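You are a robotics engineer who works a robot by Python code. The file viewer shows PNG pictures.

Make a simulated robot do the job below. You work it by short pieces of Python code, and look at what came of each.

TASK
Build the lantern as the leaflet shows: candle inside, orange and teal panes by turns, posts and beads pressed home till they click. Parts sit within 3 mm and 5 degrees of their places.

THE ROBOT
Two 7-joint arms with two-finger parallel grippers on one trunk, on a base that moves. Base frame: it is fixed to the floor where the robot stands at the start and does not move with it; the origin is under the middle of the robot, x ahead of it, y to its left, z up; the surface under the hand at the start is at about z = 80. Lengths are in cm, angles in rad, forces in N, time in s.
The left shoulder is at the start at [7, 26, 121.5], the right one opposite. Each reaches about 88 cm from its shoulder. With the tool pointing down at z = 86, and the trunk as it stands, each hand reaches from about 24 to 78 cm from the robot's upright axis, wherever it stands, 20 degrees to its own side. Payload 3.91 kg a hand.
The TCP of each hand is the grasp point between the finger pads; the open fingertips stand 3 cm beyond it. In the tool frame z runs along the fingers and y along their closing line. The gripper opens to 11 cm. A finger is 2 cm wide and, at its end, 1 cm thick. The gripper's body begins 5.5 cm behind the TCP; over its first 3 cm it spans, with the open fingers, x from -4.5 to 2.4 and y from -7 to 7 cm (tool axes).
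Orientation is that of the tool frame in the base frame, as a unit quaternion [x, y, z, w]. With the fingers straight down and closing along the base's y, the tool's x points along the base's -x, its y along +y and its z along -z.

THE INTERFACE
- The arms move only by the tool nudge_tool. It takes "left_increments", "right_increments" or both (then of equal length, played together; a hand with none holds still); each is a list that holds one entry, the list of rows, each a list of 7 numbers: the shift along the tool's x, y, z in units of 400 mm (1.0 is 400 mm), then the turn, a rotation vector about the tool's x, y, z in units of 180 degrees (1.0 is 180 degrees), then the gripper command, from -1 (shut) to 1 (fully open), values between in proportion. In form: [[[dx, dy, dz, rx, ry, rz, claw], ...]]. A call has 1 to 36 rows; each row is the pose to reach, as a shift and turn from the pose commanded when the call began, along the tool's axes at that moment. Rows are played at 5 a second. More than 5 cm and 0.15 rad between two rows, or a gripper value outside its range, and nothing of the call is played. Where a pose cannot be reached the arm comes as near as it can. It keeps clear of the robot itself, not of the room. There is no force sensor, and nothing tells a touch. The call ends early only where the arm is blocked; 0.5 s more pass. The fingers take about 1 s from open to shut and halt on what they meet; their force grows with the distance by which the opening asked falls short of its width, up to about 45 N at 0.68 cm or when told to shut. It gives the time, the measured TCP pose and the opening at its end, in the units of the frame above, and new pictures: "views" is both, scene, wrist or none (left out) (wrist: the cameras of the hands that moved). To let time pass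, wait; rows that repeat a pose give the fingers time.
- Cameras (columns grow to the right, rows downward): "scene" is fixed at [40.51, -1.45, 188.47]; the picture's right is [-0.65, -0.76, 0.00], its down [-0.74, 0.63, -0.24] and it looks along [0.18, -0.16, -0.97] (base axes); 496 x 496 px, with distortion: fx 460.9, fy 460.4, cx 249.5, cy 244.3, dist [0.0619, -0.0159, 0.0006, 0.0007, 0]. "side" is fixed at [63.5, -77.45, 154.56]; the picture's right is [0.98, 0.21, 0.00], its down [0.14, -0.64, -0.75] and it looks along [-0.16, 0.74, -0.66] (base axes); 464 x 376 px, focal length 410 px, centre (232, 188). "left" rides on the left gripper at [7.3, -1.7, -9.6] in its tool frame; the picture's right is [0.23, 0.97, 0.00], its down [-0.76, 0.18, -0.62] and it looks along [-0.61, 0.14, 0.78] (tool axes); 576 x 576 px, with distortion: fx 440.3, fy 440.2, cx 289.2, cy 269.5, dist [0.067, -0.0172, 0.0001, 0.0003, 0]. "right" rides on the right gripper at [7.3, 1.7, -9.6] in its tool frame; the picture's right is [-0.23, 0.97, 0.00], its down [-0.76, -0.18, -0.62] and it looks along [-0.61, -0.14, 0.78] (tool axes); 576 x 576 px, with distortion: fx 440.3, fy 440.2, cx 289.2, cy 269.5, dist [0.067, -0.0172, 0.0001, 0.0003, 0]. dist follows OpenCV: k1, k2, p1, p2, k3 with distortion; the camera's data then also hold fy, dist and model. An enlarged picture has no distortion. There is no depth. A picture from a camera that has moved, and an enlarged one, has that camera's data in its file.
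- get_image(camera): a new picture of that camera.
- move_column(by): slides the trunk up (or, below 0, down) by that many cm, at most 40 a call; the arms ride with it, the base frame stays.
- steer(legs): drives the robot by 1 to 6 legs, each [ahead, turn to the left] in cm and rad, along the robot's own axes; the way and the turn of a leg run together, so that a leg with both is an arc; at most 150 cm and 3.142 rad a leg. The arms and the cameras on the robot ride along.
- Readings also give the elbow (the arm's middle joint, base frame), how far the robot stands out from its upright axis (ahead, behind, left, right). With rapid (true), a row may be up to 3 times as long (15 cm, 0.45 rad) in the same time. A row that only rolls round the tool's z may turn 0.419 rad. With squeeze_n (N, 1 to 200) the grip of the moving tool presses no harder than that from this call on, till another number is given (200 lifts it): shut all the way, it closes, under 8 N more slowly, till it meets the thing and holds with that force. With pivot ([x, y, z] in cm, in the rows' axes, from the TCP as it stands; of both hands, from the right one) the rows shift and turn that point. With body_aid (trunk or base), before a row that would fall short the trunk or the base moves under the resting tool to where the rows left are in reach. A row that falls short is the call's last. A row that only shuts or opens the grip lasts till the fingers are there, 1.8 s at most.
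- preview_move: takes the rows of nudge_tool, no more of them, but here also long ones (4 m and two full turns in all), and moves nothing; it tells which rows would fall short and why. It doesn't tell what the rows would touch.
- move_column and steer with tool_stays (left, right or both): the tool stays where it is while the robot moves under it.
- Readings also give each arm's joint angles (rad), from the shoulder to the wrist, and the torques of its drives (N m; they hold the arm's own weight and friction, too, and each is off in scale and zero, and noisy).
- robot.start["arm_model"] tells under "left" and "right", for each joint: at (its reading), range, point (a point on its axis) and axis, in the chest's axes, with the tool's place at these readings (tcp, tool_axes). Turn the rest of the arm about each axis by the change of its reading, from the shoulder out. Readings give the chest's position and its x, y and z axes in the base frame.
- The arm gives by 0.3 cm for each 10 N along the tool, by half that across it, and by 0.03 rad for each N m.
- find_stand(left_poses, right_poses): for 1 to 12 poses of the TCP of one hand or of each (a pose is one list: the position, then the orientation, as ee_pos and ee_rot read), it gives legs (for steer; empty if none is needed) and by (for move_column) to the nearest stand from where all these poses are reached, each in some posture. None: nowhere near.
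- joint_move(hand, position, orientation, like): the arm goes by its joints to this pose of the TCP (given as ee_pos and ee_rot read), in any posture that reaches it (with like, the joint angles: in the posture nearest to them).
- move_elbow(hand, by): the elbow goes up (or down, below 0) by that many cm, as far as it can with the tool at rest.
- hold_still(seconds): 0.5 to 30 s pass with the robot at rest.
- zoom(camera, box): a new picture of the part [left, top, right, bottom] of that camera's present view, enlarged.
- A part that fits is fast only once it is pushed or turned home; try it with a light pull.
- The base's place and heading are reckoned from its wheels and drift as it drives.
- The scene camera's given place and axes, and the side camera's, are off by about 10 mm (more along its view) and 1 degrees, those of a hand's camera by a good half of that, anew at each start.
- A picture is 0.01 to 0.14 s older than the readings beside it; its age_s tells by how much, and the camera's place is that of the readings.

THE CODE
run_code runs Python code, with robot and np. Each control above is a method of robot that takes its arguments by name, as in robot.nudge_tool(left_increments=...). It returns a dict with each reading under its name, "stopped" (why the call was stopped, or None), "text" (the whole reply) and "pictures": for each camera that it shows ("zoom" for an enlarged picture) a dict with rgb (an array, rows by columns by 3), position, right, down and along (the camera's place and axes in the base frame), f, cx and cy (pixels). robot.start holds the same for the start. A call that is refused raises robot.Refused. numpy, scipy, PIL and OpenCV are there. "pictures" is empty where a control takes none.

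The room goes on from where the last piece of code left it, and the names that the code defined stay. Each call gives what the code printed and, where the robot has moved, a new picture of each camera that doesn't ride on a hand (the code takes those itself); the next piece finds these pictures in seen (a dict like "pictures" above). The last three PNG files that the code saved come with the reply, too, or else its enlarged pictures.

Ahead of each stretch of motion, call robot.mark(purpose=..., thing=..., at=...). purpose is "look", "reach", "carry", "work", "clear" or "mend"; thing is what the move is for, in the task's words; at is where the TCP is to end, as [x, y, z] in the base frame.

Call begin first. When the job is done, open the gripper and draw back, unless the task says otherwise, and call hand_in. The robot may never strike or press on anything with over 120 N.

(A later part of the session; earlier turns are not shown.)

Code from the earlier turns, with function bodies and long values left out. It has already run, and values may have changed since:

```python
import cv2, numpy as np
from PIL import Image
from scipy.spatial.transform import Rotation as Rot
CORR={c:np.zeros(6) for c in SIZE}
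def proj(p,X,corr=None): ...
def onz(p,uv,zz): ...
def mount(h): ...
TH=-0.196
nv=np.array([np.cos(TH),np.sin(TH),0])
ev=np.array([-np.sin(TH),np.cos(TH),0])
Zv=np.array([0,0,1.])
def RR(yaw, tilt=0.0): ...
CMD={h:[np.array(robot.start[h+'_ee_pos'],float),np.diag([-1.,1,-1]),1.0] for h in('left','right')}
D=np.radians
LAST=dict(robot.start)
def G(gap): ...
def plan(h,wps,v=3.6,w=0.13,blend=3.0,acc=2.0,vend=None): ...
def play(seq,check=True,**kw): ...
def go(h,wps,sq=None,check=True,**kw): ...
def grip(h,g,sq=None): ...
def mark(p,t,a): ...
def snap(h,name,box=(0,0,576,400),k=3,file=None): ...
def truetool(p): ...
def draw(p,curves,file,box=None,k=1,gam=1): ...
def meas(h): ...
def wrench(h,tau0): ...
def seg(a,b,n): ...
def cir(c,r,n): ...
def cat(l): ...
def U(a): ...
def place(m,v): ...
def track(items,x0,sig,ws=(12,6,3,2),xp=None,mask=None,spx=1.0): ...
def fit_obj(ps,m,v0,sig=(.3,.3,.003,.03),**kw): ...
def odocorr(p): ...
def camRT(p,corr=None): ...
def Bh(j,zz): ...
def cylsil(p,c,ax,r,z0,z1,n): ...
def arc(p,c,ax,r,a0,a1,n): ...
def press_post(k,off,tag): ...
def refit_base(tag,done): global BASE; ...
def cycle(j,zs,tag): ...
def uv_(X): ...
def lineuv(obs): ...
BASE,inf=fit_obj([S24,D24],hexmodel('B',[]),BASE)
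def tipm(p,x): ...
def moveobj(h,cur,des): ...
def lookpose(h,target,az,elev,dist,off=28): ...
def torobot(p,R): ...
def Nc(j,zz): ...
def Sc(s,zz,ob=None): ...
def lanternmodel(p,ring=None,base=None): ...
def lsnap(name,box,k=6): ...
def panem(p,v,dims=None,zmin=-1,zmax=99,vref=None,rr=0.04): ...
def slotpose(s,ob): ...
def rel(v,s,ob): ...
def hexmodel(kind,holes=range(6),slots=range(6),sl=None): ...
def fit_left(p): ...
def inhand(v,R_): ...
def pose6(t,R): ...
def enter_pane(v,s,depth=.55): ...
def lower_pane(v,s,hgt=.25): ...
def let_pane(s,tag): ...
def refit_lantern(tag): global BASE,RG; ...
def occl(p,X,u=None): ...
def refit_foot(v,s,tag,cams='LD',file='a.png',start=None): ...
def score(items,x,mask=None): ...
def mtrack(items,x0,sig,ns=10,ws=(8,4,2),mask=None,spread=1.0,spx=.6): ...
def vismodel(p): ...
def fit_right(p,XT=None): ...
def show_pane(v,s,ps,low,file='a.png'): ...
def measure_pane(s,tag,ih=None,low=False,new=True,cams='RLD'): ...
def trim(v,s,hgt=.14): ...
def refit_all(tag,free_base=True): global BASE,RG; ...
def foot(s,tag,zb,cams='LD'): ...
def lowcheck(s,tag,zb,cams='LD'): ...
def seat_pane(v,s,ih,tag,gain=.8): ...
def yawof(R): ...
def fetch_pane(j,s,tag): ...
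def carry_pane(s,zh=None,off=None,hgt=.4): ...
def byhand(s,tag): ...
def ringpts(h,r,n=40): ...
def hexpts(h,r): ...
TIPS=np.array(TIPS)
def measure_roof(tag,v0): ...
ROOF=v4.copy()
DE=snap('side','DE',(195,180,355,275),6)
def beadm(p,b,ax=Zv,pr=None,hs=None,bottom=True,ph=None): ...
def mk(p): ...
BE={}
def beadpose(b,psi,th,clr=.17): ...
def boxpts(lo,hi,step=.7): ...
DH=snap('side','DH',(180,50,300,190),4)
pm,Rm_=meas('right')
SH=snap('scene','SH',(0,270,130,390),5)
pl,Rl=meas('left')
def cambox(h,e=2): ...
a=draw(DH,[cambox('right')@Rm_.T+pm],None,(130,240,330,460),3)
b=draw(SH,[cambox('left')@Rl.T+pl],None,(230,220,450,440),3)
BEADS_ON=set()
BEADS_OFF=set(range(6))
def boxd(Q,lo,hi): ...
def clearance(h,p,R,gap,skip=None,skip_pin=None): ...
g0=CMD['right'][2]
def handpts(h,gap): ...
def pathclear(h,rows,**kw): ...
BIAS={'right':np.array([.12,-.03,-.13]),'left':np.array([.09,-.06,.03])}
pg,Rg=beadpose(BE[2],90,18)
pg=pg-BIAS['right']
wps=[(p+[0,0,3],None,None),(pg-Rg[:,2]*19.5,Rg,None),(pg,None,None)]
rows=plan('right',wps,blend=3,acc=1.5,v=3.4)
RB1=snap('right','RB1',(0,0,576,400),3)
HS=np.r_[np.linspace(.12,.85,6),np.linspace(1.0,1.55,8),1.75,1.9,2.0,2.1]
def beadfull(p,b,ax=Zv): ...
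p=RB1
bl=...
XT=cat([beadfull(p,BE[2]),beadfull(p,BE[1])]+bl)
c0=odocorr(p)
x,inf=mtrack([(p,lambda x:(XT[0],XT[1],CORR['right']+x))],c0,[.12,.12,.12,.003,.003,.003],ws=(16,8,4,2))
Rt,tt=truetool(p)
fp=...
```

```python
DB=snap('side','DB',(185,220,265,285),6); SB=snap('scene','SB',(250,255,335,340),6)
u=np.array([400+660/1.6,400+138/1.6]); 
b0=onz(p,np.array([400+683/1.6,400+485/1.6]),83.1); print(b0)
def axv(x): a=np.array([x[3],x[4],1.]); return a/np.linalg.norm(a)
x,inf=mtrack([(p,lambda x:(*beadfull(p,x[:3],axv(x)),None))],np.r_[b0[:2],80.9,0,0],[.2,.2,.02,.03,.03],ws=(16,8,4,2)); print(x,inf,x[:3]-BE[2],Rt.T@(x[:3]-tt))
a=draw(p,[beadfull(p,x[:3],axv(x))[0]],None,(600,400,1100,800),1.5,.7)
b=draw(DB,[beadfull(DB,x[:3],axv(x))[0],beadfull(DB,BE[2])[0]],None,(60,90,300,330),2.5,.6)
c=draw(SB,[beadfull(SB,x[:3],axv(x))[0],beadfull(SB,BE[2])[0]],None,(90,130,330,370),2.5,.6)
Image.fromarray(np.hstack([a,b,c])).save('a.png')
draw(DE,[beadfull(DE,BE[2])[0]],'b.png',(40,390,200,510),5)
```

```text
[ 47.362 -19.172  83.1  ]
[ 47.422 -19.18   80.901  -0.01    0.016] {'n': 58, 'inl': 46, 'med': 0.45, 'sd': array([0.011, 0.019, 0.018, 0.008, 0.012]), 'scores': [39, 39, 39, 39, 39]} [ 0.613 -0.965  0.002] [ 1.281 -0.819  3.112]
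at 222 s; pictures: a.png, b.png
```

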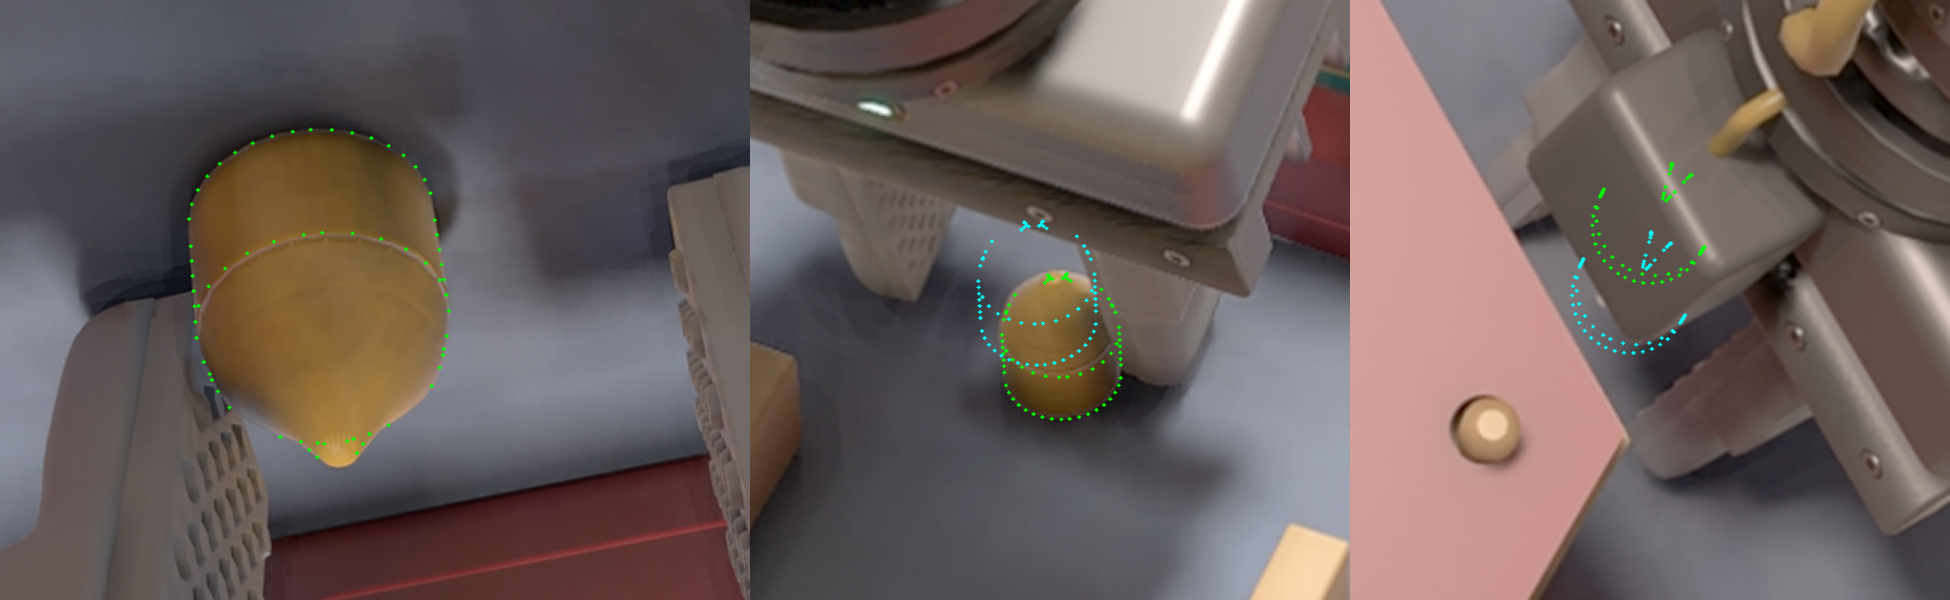

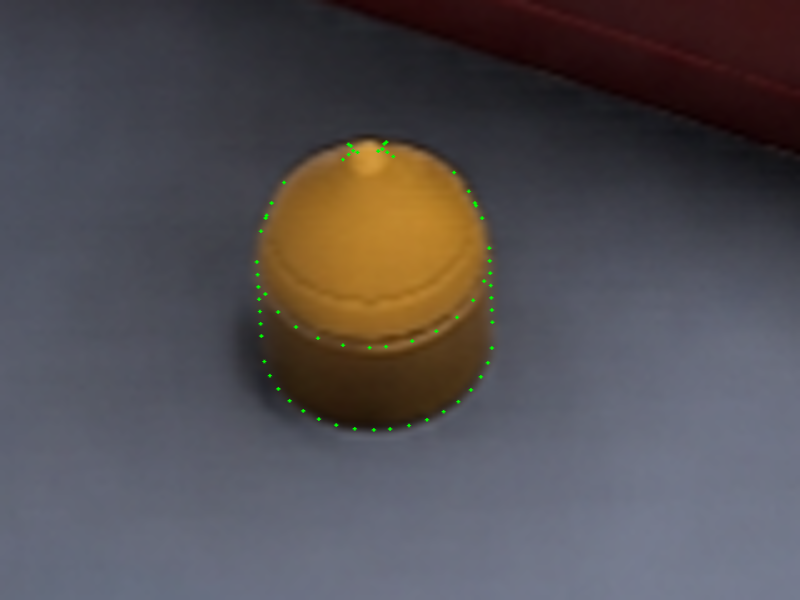

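```python
print(uv_(onz(p,np.array([215.,615]),82.85)),uv_(onz(p,np.array([128.,635]),82.85)),uv_(onz(p,np.array([1110.,407]),82.85)),uv_(x[:3]))
S=snap('scene','S63',(180,256,290,368),6)
v5,inf=fit_obj([S],hexmodel('F',[]),ROOF[:4],sig=(.2,.2,.005,.02),ws=(8,4,2)); print(v5-ROOF[:4],inf['inl'],inf['n'])
print({k:LAST[k] for k in LAST if 'chest' in k or 'column' in k or 'elbow' in k})
d=np.r_[(x[:3]-BE[2])[:2],0]; BE[2]=np.r_[x[:2],80.9]
pg=CMD['right'][0]+d; mark('reach','bead',pg)
go('right',[(pg,None,None)],v=.45)
RB2=snap('right','RB2',(0,100,576,400),3); draw(RB2,[],'a.png',(400,100,1300,700),1.4,.7)
```

```text
[ 55.18 -12.28  82.85] [ 56.05 -12.28  82.85] [ 47.14 -12.3   82.85] [50.25 -9.58 80.9 ]
[-0.003  0.008  0.    -0.001] 96 96
{'left_elbow': [50.9, 44.99, 128.69], 'right_elbow': [41.79, -48.73, 116.84], 'chest position': [9.08, -0.96, 121.27], 'chest axes': [[0.9799, -0.1996, -0.0003], [0.1996, 0.9799, -0.0002], [0.0003, 0.0001, 1.0]]}
t=222.9 right pos [ 47.341 -19.695  84.08 ] err [ 0.145 -0.01  -0.291] rot [0.    0.005 0.006] gap 3.35 q [ 1.475  0.492 -1.92   2.065 -0.937 -0.234  1.464] m 0.45 j4
at 223 s; pictures: scene, side, a.png
```

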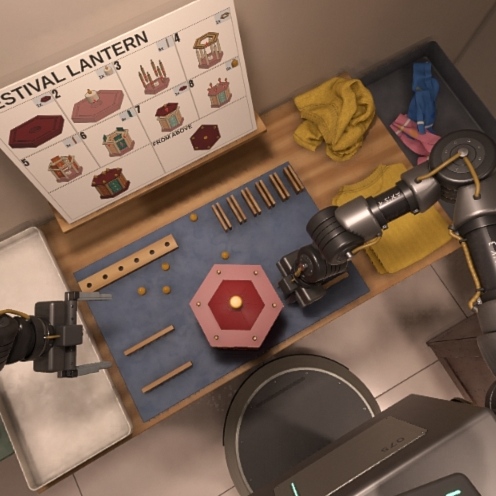

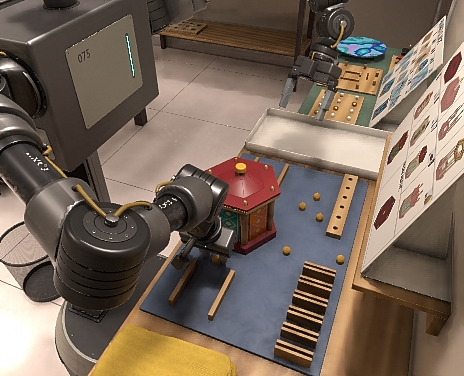

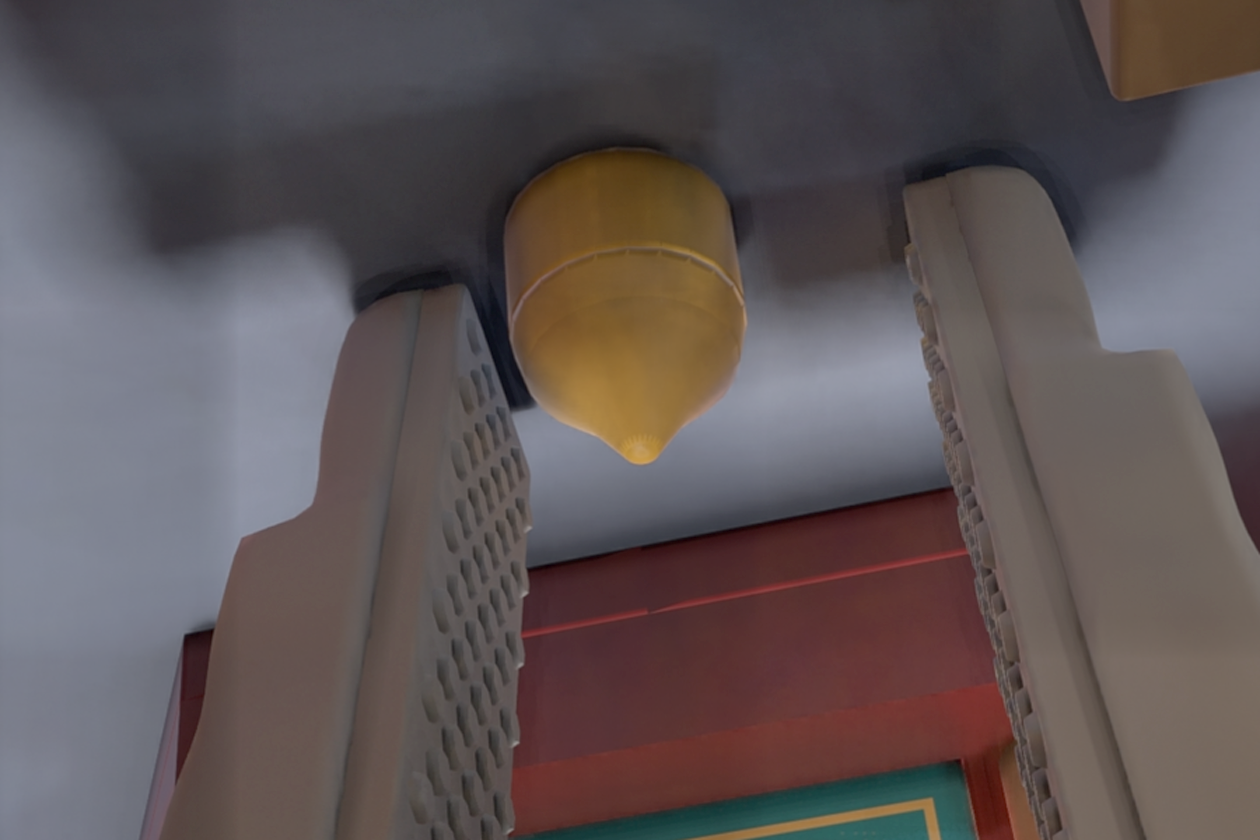

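```python
p=RB2; c0=odocorr(p); p['corr']=c0.copy()
XT=cat([beadfull(p,BE[1])]+bl)
xx,inf=mtrack([(p,lambda x:(XT[0],XT[1],CORR['right']+x))],RB1['corr'],[.12,.12,.12,.003,.003,.003],ws=(16,8,4,2)); p['corr']=xx; print(inf,xx-c0)
Rt,tt=truetool(p); print('tool',tt,tt-CMD['right'][0])
b0=onz(p,np.array([400+640/1.4,100+452/1.4]),83.1); print(b0)
x,inf=mtrack([(p,lambda x:(*beadfull(p,x[:3],axv(x)),None))],np.r_[b0[:2],80.9,0,0],[.2,.2,.02,.03,.03],ws=(16,8,4,2)); print(x,inf,x[:3]-BE[2],Rt.T@(x[:3]-tt))
DB=snap('side','DB',(185,220,265,285),6)
a=draw(p,[beadfull(p,x[:3],axv(x))[0],XT[0]],None,(600,100,1100,500),1.5,.7)
b=draw(DB,[beadfull(DB,x[:3],axv(x))[0],beadfull(DB,BE[2])[0]],None,(60,90,300,330),2.5,.6)
Image.fromarray(np.hstack([a,b])).save('a.png')
```

```text
{'n': 94, 'inl': 78, 'med': 0.22, 'sd': array([0.033, 0.04 , 0.054, 0.002, 0.002, 0.001]), 'scores': [71, 71, 71, 71, 71]} [ 0.078 -0.064 -0.112 -0.001 -0.    -0.001]
tool [ 47.209 -19.59   84.128] [ 0.013  0.094 -0.243]
[ 47.641 -19.82   83.1  ]
[ 47.646 -19.796  80.902   0.004   0.015] {'n': 62, 'inl': 47, 'med': 0.54, 'sd': array([0.011, 0.02 , 0.018, 0.009, 0.011]), 'scores': [40, 40, 40, 39, 39]} [ 0.224 -0.617  0.002] [ 1.107 -0.486  3.03 ]
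at 223 s; pictures: a.png
```

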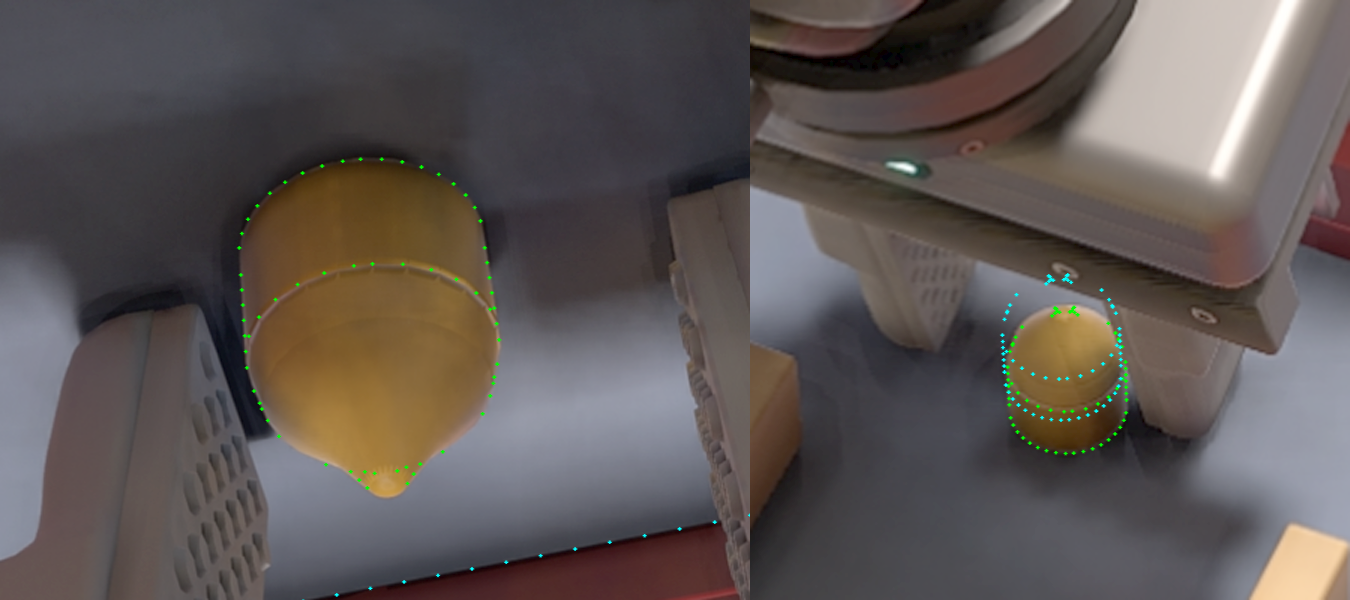

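```python
BE[2]=np.r_[x[:2],80.9]
want=beadpose(BE[2],90,18)[0]; d=want-tt; print(d); d[2]=.06
pg=CMD['right'][0]+d; mark('mend','bead',pg)
go('right',[(pg,None,None)],v=.35)
def beadlook(h,tag,b,XTf,c0=None,box=(0,100,576,400)):
    p=snap(h,tag,box,3); c=odocorr(p); p['corr']=c.copy(); XT=XTf(p)
    xx,inf=mtrack([(p,lambda x:(XT[0],XT[1],CORR[h]+x))],c if c0 is None else c0,[.12,.12,.12,.003,.003,.003],ws=(16,8,4,2)); p['corr']=xx; print('cam',inf['inl'],inf['n'],inf['scores'],xx-c)
    Rt,tt=truetool(p); print('tool',tt,'-cmd',tt-CMD[h][0])
    x,inf=mtrack([(p,lambda x:(*beadfull(p,x[:3],axv(x)),None))],np.r_[b,0,0],[.3,.3,.02,.02,.02],ws=(24,12,6,3,2),ns=20); print('bead',x,inf['inl'],inf['n'],'moved',x[:3]-b,'in tool',Rt.T@(x[:3]-tt))
    draw(p,[beadfull(p,x[:3],axv(x))[0],XT[0]],'a.png',None,1,.7)
    return p,x,Rt,tt
p,x,Rt,tt=beadlook('right','RB3',BE[2],lambda p:cat([beadfull(p,BE[1])]+bl),RB2['corr'])
```

```text
[ 0.332 -0.741  0.113]
t=224.0 right pos [ 47.604 -20.494  84.2  ] err [ 0.077 -0.069 -0.231] rot [-0.001  0.007  0.003] gap 3.35 q [ 1.499  0.508 -1.939  2.063 -0.92  -0.209  1.45 ] m 0.45 j4
cam 73 89 [65, 65, 65, 65, 65] [ 0.017 -0.045 -0.097 -0.002 -0.002 -0.001]
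tool [ 47.558 -20.504  84.268] -cmd [ 0.03  -0.079 -0.162]
bead [ 47.584 -19.783  80.899   0.006   0.005] 43 61 moved [-0.063  0.014 -0.001] in tool [0.367 0.098 3.425]
at 224 s; pictures: scene, side, a.png
```

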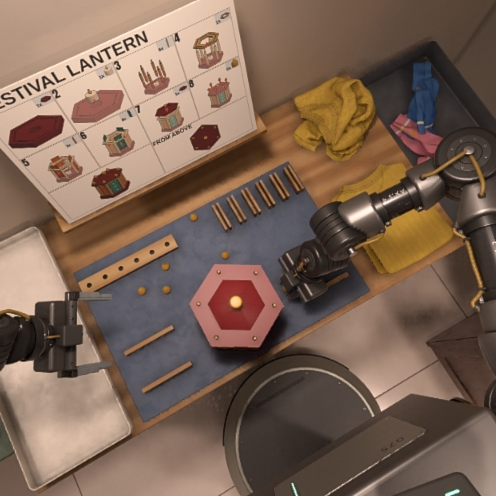

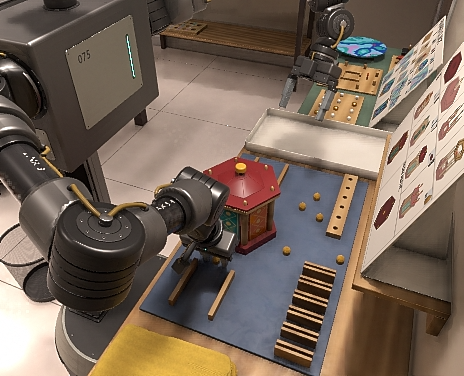

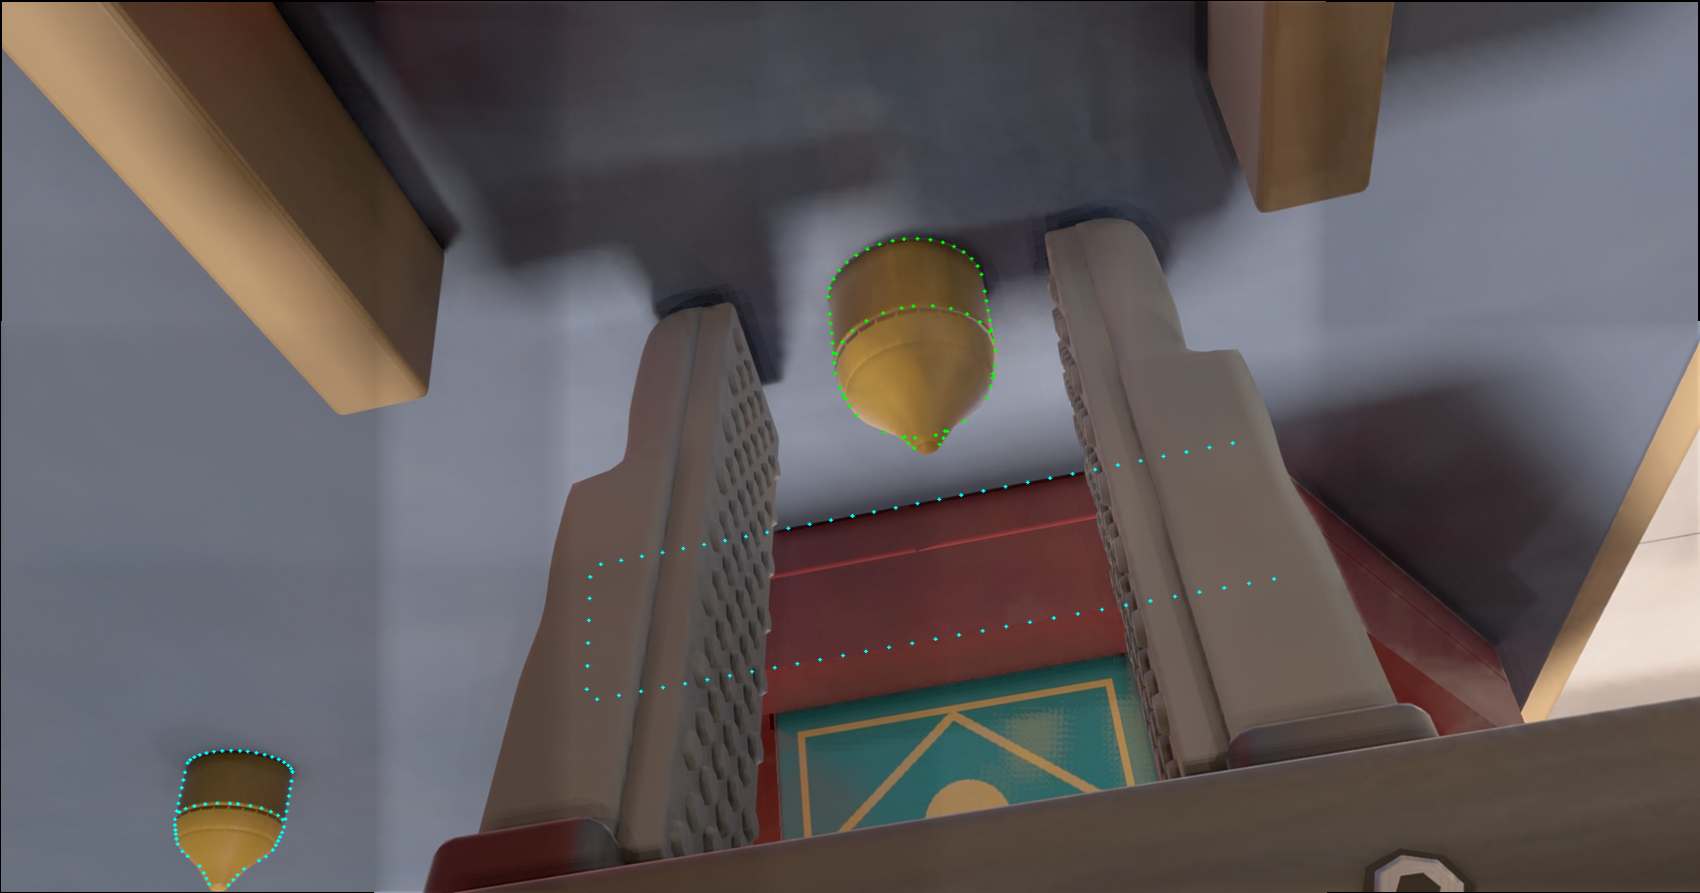

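```python
BE[2]=np.r_[x[:2],80.9]; IH0=(Rt.T@(x[:3]-tt),Rt.T@Zv)
pg=CMD['right'][0]-[0,0,.07]; R=CMD['right'][1]; mark('reach','bead',pg)
play({'right':[(pg,R,CMD['right'][2]),(pg,R,-1)]})
def inhand_bead(h,tag,ih,sig=(.1,.05,.05,.03,.02),p=None,show='a.png'):
    p=snap(h,tag,(192,100,384,300),6) if p is None else p
    if 'corr' not in p: p['corr']=odocorr(p)
    Rt,tt=truetool(p)
    def ax(x): a=ih[1]+np.array([x[3],x[4],0]); return a/np.linalg.norm(a)
    def f(x):
        b=tt+Rt@x[:3]; a=Rt@ax(x)
        return (*cat([arc(p,b,a,.893,2,62,9),arc(p,b+.98*a,a,.893,2,60,8),beadm(p,b,a,hs=np.r_[np.linspace(1.3,1.6,6),1.9,2.0,2.1],bottom=False)]),None)
    x,inf=mtrack([(p,f)],np.r_[ih[0][0],0,ih[0][2],0,0],sig,ws=(16,8,4,2),spx=1.2); print('in hand',x,inf['inl'],inf['n'])
    if show:
        c=proj(p,(tt+Rt@np.array([0,0,2.6]))[None])[0].astype(int); r=int(.2*p['f']); draw(p,[f(x)[0]],show,(c[0]-r,c[1]-r,c[0]+r,c[1]+r),900/(2*r),.7)
    return x[:3],ax(x)
IHB=inhand_bead('right','RB4',(IH0[0]-IH0[1]*-.07,IH0[1]))
```

```text
t=224.8 right pos [ 47.624 -20.473  84.21 ] err [ 0.097 -0.049 -0.151] rot [-0.001  0.007  0.003] gap 1.62 q [ 1.499  0.508 -1.939  2.061 -0.92  -0.209  1.45 ] m 0.45 j4
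in hand [ 0.368 -0.011  3.363  0.008 -0.003] 27 41
at 225 s; pictures: scene, side, a.png
```

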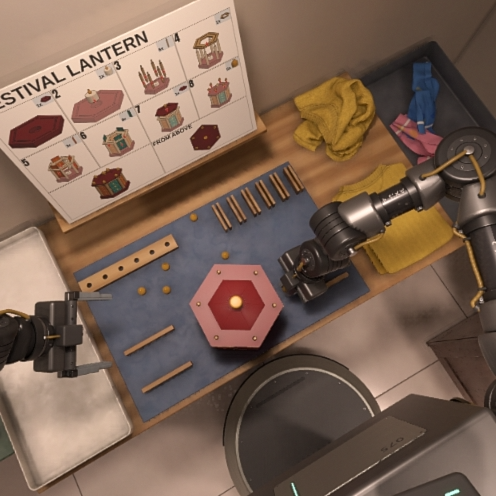

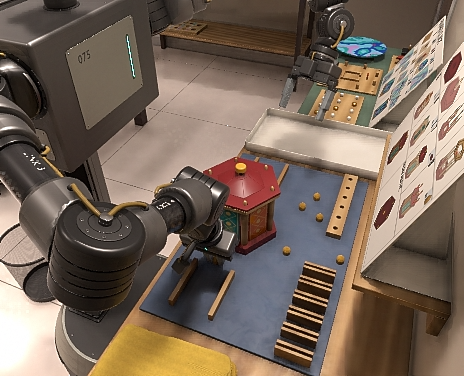

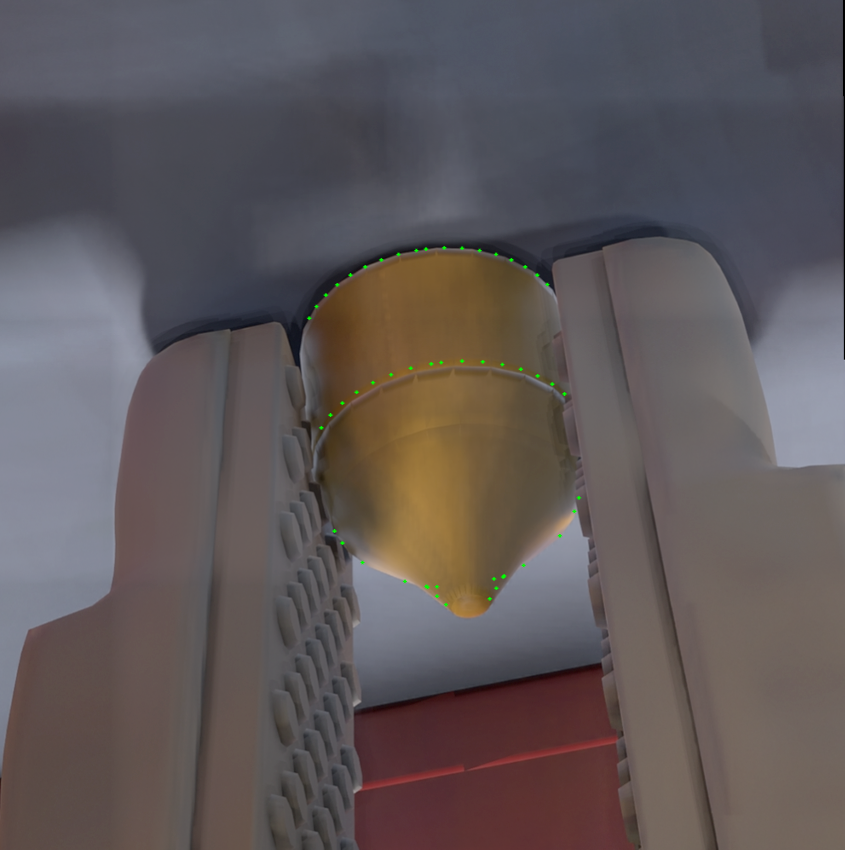

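```python
def beadtool(b,ih,psi,th):
    R0=RR(TH+D(psi),D(th)); a=R0@ih[1]; w=np.cross(a,Zv); R=Rot.from_rotvec(w).as_matrix()@R0
    return np.array(b)-R@ih[0],R
ROTB={'right':np.array([-.002,.003,.003]),'left':np.zeros(3)}
def tocmd(h,p,R): return p-BIAS[h],Rot.from_rotvec(-ROTB[h]).as_matrix()@R
BIAS['right']=np.array([.09,-.04,-.14])
p1,R1=tocmd('right',*beadtool(TIPS[4]+[0,0,.35],IHB,60,18)); p=CMD['right'][0].copy()
wps=[(np.r_[(p-2*ev)[:2],103.2],None,None),(np.r_[p1[:2],103.2],R1,None),(p1,None,None)]
rows=plan('right',wps,blend=2.5,acc=1.3,v=3.2,vend=.4); print(len(rows),pathclear('right',rows,skip=2,skip_pin=4))
mark('carry','bead',p1-[0,0,1.25])
play({'right':rows}); BEADS_OFF.discard(2)
Rr_=snap('right','RB5',(0,0,576,400),3); Dd=snap('side','DB5',(190,130,290,260),6); L=lsnap('LB5',(144,20,432,400),3)
Image.fromarray(Rr_['rgb']).save('a.png'); Image.fromarray(np.hstack([L['rgb'][::-1,::-1][:780],Dd['rgb'][:780]])).save('b.png')
```

```text
17 {'roof': (1.5, 16), 'body': (2.89, 16), 'pyr': (2.08, 16), 'knob': (5.19, 14), 'pins': (4.47, 2), 'beads': (9.0, 0), 'shelf': (23.2, 2), 'leaflet': (24.1, 3), 'racks': (14.51, 0)}
t=228.5 right pos [ 45.425 -13.773 100.09 ] err [ 0.127  0.018 -0.072] rot [-0.001  0.004 -0.001] gap 1.62 q [ 1.887  0.276 -1.77   2.372 -1.119 -0.133  2.615] m 0.14 j4
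at 229 s; pictures: scene, side, a.png, b.png
```

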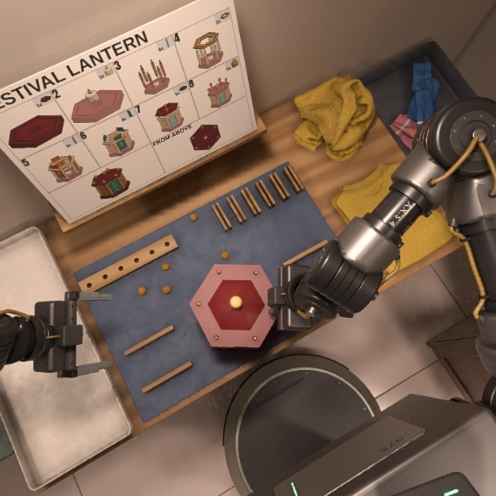

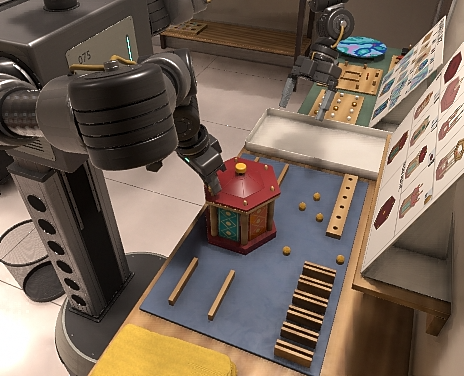

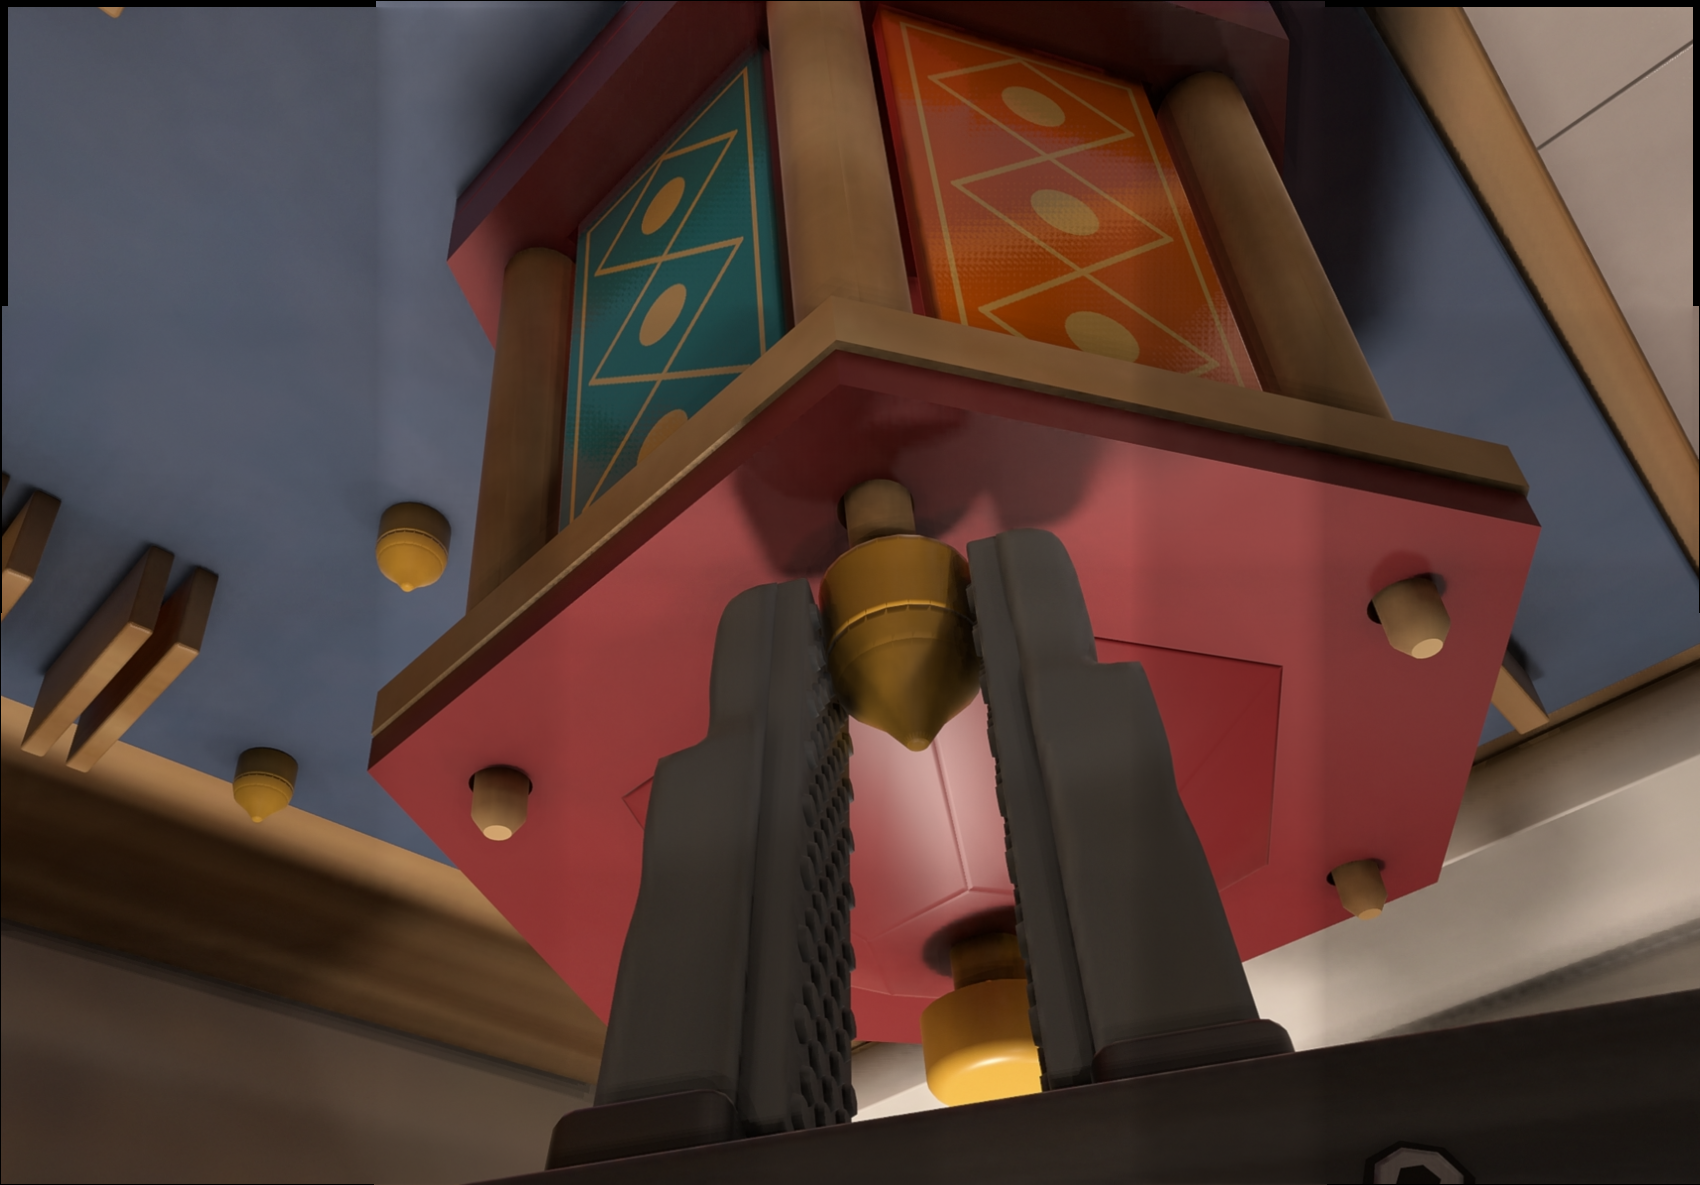

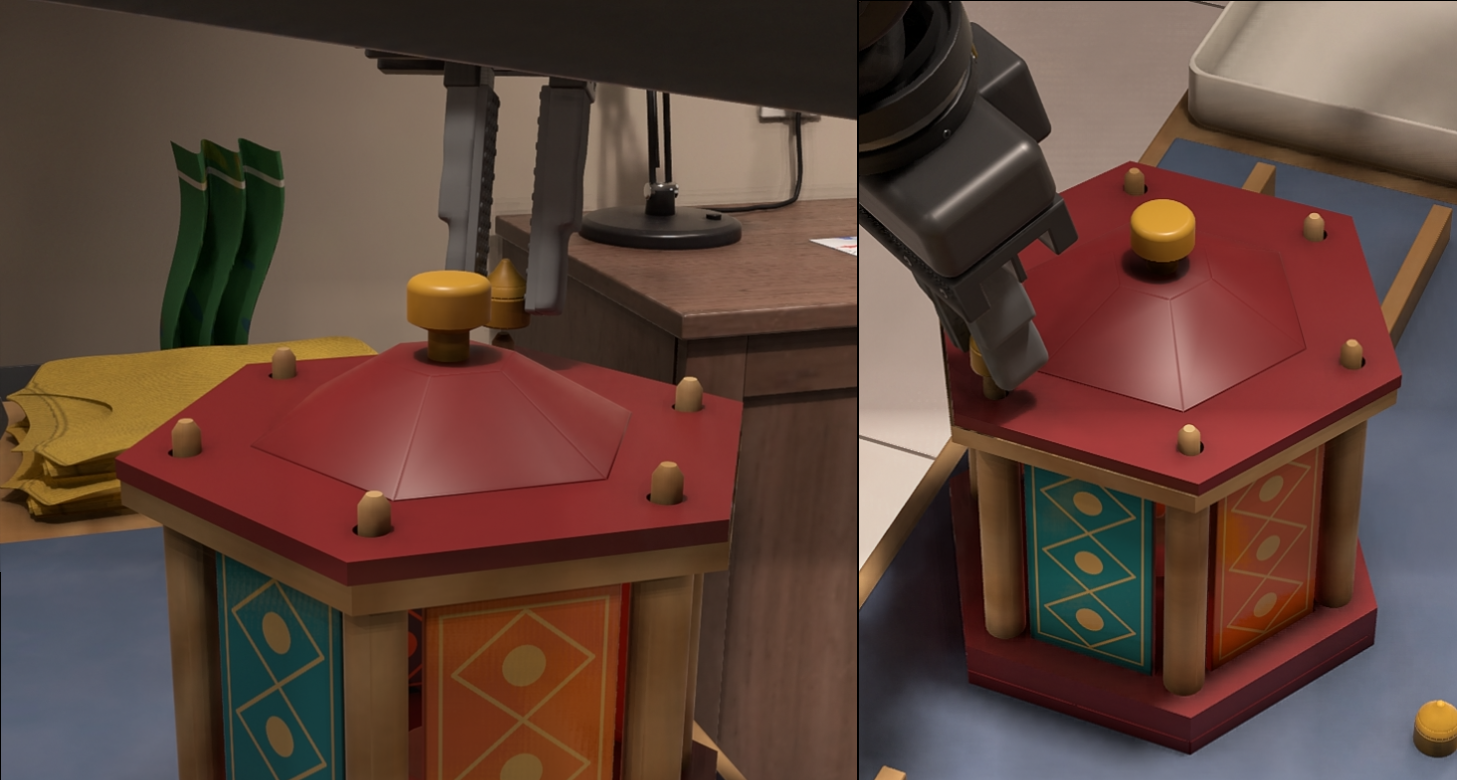

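```python
def pinm(p,t,tip=True):
    l=[cylsil(p,t,Zv,.405,-.82,-.42,4),arc(p,t-Zv*.88,Zv,.405,5,60,4)]
    if tip: l.append(cir(t,.205,10))
    return cat(l)
def roofm(p,skip=(),roof=None,tips=None):
    roof=ROOF if roof is None else roof; tips=TIPS if tips is None else tips
    l=[place(hexmodel('F',[]),roof)]
    for j in range(6):
        if j in BEADS_ON: l.append(beadm(p,np.r_[tips[j][:2],ZB],hs=HS[:14]))
        else: l.append(pinm(p,tips[j],j not in skip))
    return cat(l)
ZB=ROOF[2]
def basem(p):
    X,Tn=cat([place(hexmodel('B',[],[]),BASE)]+[cylsil(p,Bh(j,BASE[2]),Zv,.795,.5,9,8) for j in range(6)]); k=occl(p,X+(camRT(p)[1]-X)*.002); return X[k],Tn[k]
def reg(p,skip=(),c0=None,sig=(.15,.15,.15,.003,.003,.003),base=True):
    h=p['cam']; c=odocorr(p); p['corr']=c.copy() if c0 is None else c0.copy(); XT=cat([roofm(p,skip)]+([basem(p)] if base else []))
    x,inf=mtrack([(p,lambda x:(XT[0],XT[1],CORR[h]+x))],p['corr'],sig,ws=(16,8,4,2)); p['corr']=x; print(h,'reg',inf['inl'],inf['n'],inf['scores'][:3]); return XT
def crop3(ps,curves,X,rcm=2.2,size=600,file='a.png'):
    ims=[]
    for p in ps:
        c=proj(p,np.atleast_2d(X))[0]; r=int(rcm*p['f']/np.linalg.norm(camRT(p)[1]-X)); c=np.clip(c.astype(int),r,np.array(p['rgb'].shape[1::-1])-r)
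        im=cv2.resize(draw(p,curves(p),None,(c[0]-r,c[1]-r,c[0]+r,c[1]+r),size/(2*r),.65),(size,size))
        ims.append(im[::-1,::-1] if p['cam'] in('left','right') else im)
    Image.fromarray(np.hstack(ims)).save(file)
XT=reg(Rr_,skip=(4,)); Rt,tt=truetool(Rr_); print('tool-cmd',tt-CMD['right'][0],Rot.from_matrix(Rt@CMD['right'][1].T).as_rotvec())
ih=inhand_bead('right',None,IHB,p=Rr_,show=None)
b=tt+Rt@ih[0]; a=Rt@ih[1]; print('bead - tip',b-TIPS[4],'axis',a)
fit_left(L); reg(L,skip=(4,),c0=L['corr'],sig=(.05,.05,.05,.001,.001,.001))
x,inf=track([(L,lambda x:(*beadm(L,x,a,hs=HS),None))],b,[.08,.08,.08],ws=(6,3,2)); print('left',x-TIPS[4],inf['inl'],inf['n'])
crop3([Rr_,L,Dd],lambda p:[beadfull(p,b,a)[0],pinm(p,TIPS[4])[0]],b)
```

```text
right reg 148 183 [127, 127, 127]
tool-cmd [ 0.125  0.096 -0.008] [-0.003  0.004 -0.001]
in hand [ 0.37  -0.01   3.364  0.003 -0.001] 36 45
bead - tip [0.031 0.131 0.48 ] axis [ 0.    -0.003  1.   ]
left reg 231 283 [210, 210, 210]
left [0.049 0.131 0.45 ] 24 32
at 229 s; pictures: a.png
```

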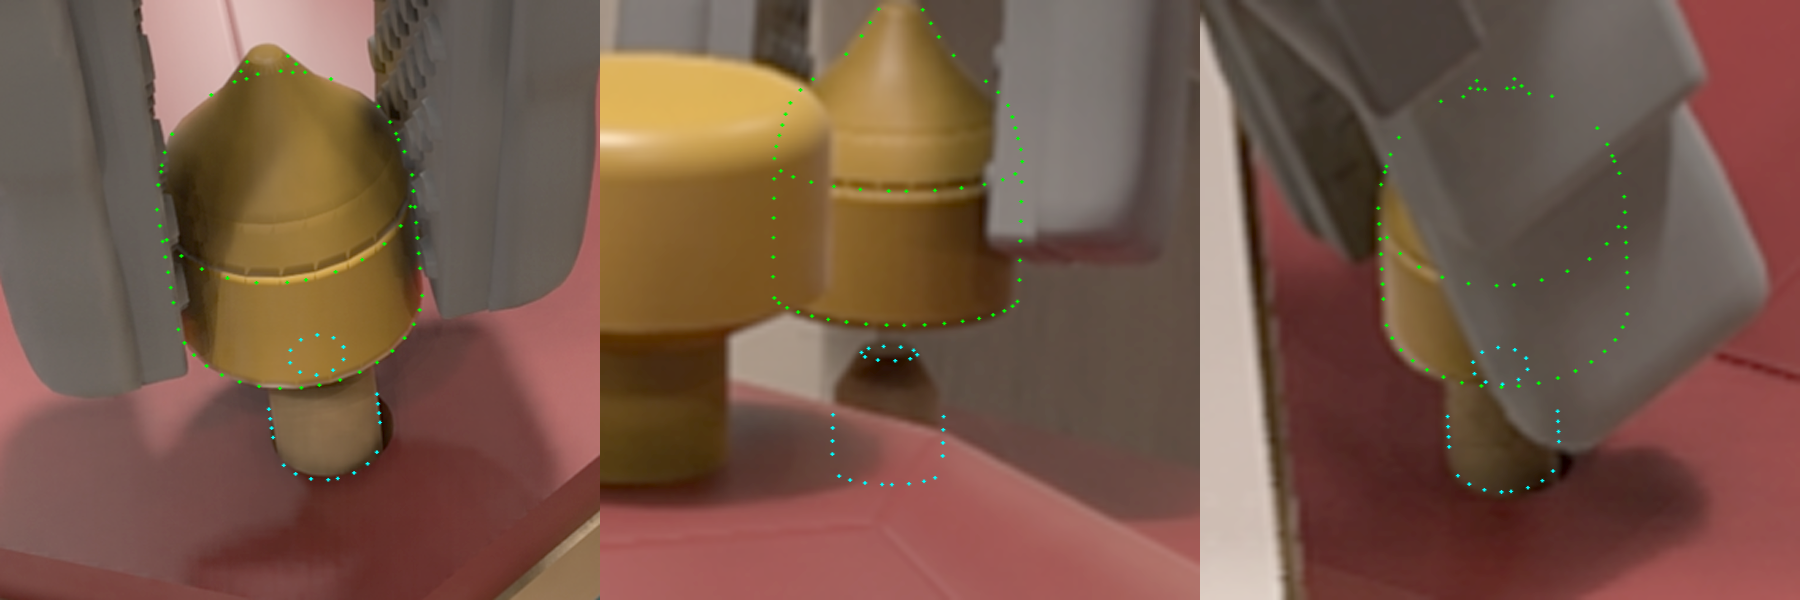

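```python
off=np.array([.035,.12,.46]); h='right'
tau0=np.array(LAST[h+'_joint torques']); z0=meas(h)[0][2]; R=CMD[h][1]; pc=CMD[h][0]-np.r_[off[:2],0]
play({h:[(pc-[0,0,t],R,-1) for t in(.15,.4,.7,off[2]+.55)]}); F=wrench(h,tau0); print(F,z0-meas(h)[0][2])
def seebead(h,tag,j,ih,obs='left'):
    P=snap(h,'H'+tag,(0,0,576,400),3); Dd=snap('side','D'+tag,(190,130,290,260),6); reg(P,skip=(j,),base=False); Rt,tt=truetool(P)
    ih=inhand_bead(h,None,ih,p=P,show=None); b=tt+Rt@ih[0]; a=Rt@ih[1]; print('bead - tip',b-TIPS[j],'over roof',b[2]-ROOF[2],'axis',a,'tool-cmd',tt-CMD[h][0])
    ps=[P,Dd]
    if obs=='left':
        L=lsnap('L'+tag,(144,20,432,400),3); fit_left(L); reg(L,skip=(j,),c0=L['corr'],sig=(.05,.05,.05,.001,.001,.001))
        x,inf=track([(L,lambda x:(*beadm(L,x,a,hs=HS),None))],b,[.06,.06,.1],ws=(8,4,2)); print('left',x-TIPS[j],inf['inl'],inf['n']); ps.append(L)
    crop3(ps,lambda p:[beadfull(p,b,a)[0],pinm(p,TIPS[j])[0],place(hexmodel('F',[]),ROOF)[0]],b)
    return b,a,ih
b,a,ih=seebead(h,'B6',4,IHB)
```

```text
t=229.7 right pos [ 45.416 -13.883  99.07 ] err [ 0.153  0.028 -0.082] rot [-0.001  0.003  0.001] gap 1.62 q [ 1.861  0.276 -1.784  2.372 -1.121 -0.164  2.602] m 0.14 j4
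[0.304 0.989 0.357] 1.0200000000000102
right reg 121 156 [107, 107, 107]
in hand [ 0.372 -0.01   3.363  0.002 -0.001] 37 43
bead - tip [ 0.016 -0.06  -0.55 ] over roof 0.31747582736227287 axis [ 0.    -0.004  1.   ] tool-cmd [ 0.145  0.019 -0.029]
left reg 225 281 [207, 207, 207]
left [ 0.024 -0.065 -0.544] 16 22
at 230 s; pictures: scene, side, a.png
```

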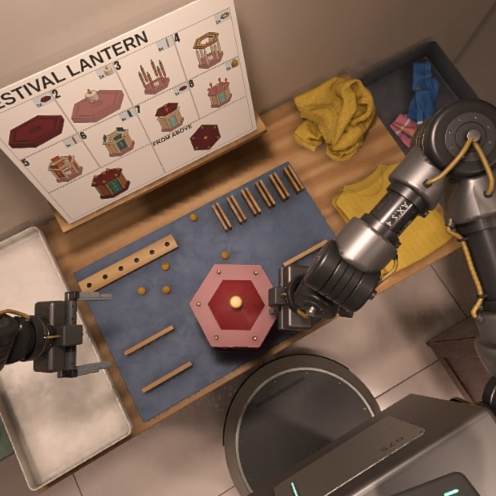

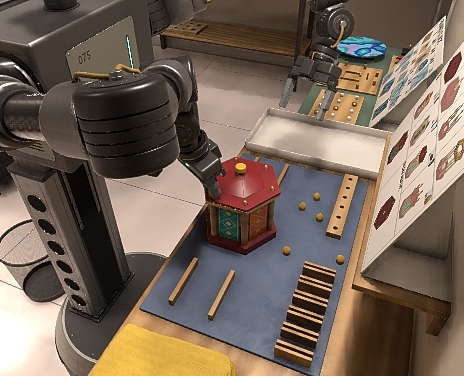

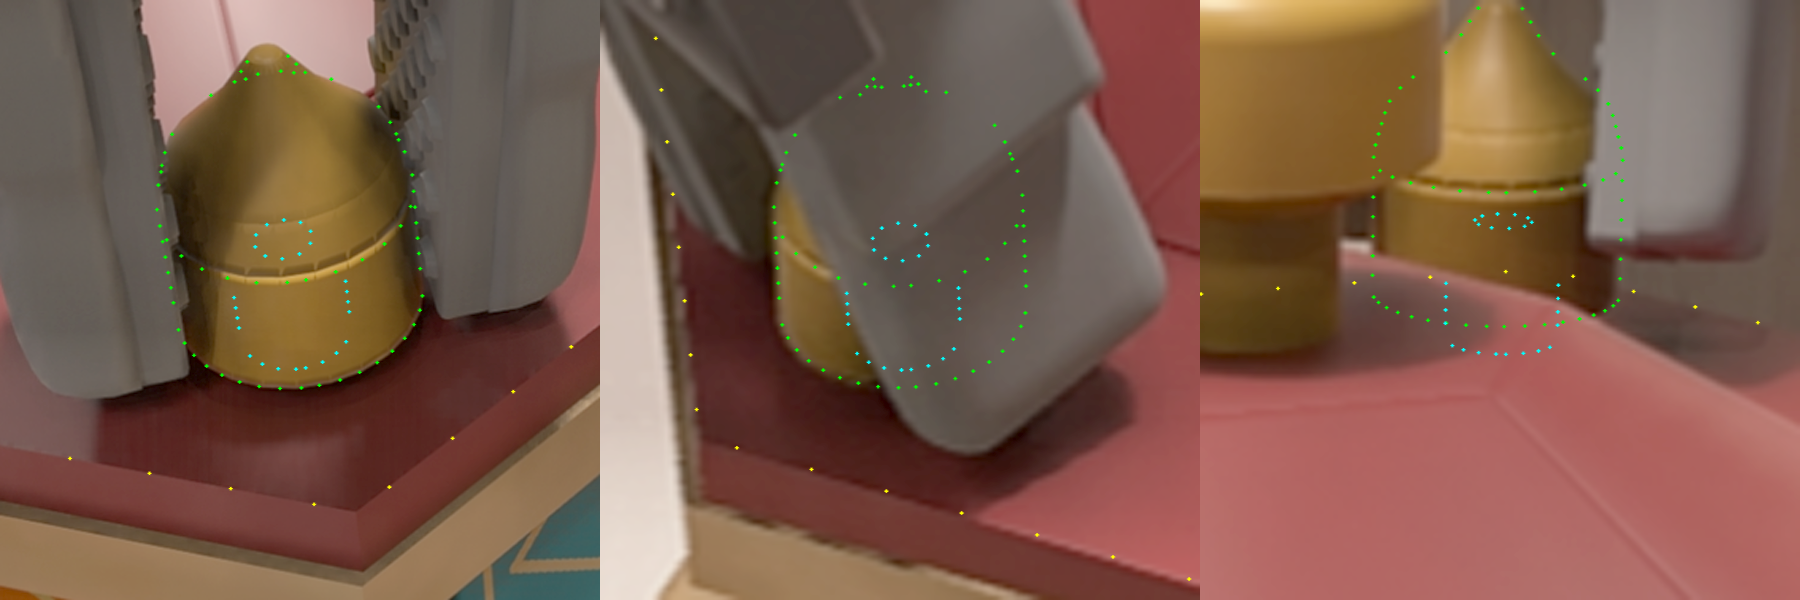

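```python
def press(h,over,psi,th,extra=.75,lat=np.zeros(3)):
    tau0=np.array(LAST[h+'_joint torques']); z0=meas(h)[0][2]; R=CMD[h][1]; p0=CMD[h][0]+lat; seat=p0-[0,0,over]
    f=U(TH+D(psi))*.15*th/18
    mark('work','bead',seat)
    play({h:[(p0-[0,0,over*.6],R,-1)]+[(seat+(f-Zv)*t,R,-1) for t in(.1,extra*.5,extra*.85,extra)]})
    F=wrench(h,tau0); print('force',F,'went down',z0-meas(h)[0][2]); return seat,tau0,F
seat,tau0,F=press(h,.32,60,18)
b,a,ih=seebead(h,'B7',4,ih)
```

```text
t=231.0 right pos [ 45.496 -13.843  98.85 ] err [ 0.159 -0.017  0.768] rot [ 0.002 -0.004 -0.003] gap 1.63 q [ 1.848  0.278 -1.785  2.367 -1.121 -0.178  2.594] m 0.15 j4
force [-1.549 -3.79  23.046] went down 0.21999999999999886
right reg 123 158 [108, 108, 108]
in hand [ 0.362 -0.01   3.364  0.002 -0.003] 37 43
bead - tip [ 0.006 -0.006 -0.797] over roof 0.07049024615612609 axis [-0.004 -0.01   1.   ] tool-cmd [ 0.035 -0.028  0.787]
left reg 220 279 [199, 199, 199]
left [ 0.01  -0.009 -0.791] 16 20
at 231 s; pictures: scene, side, a.png
```

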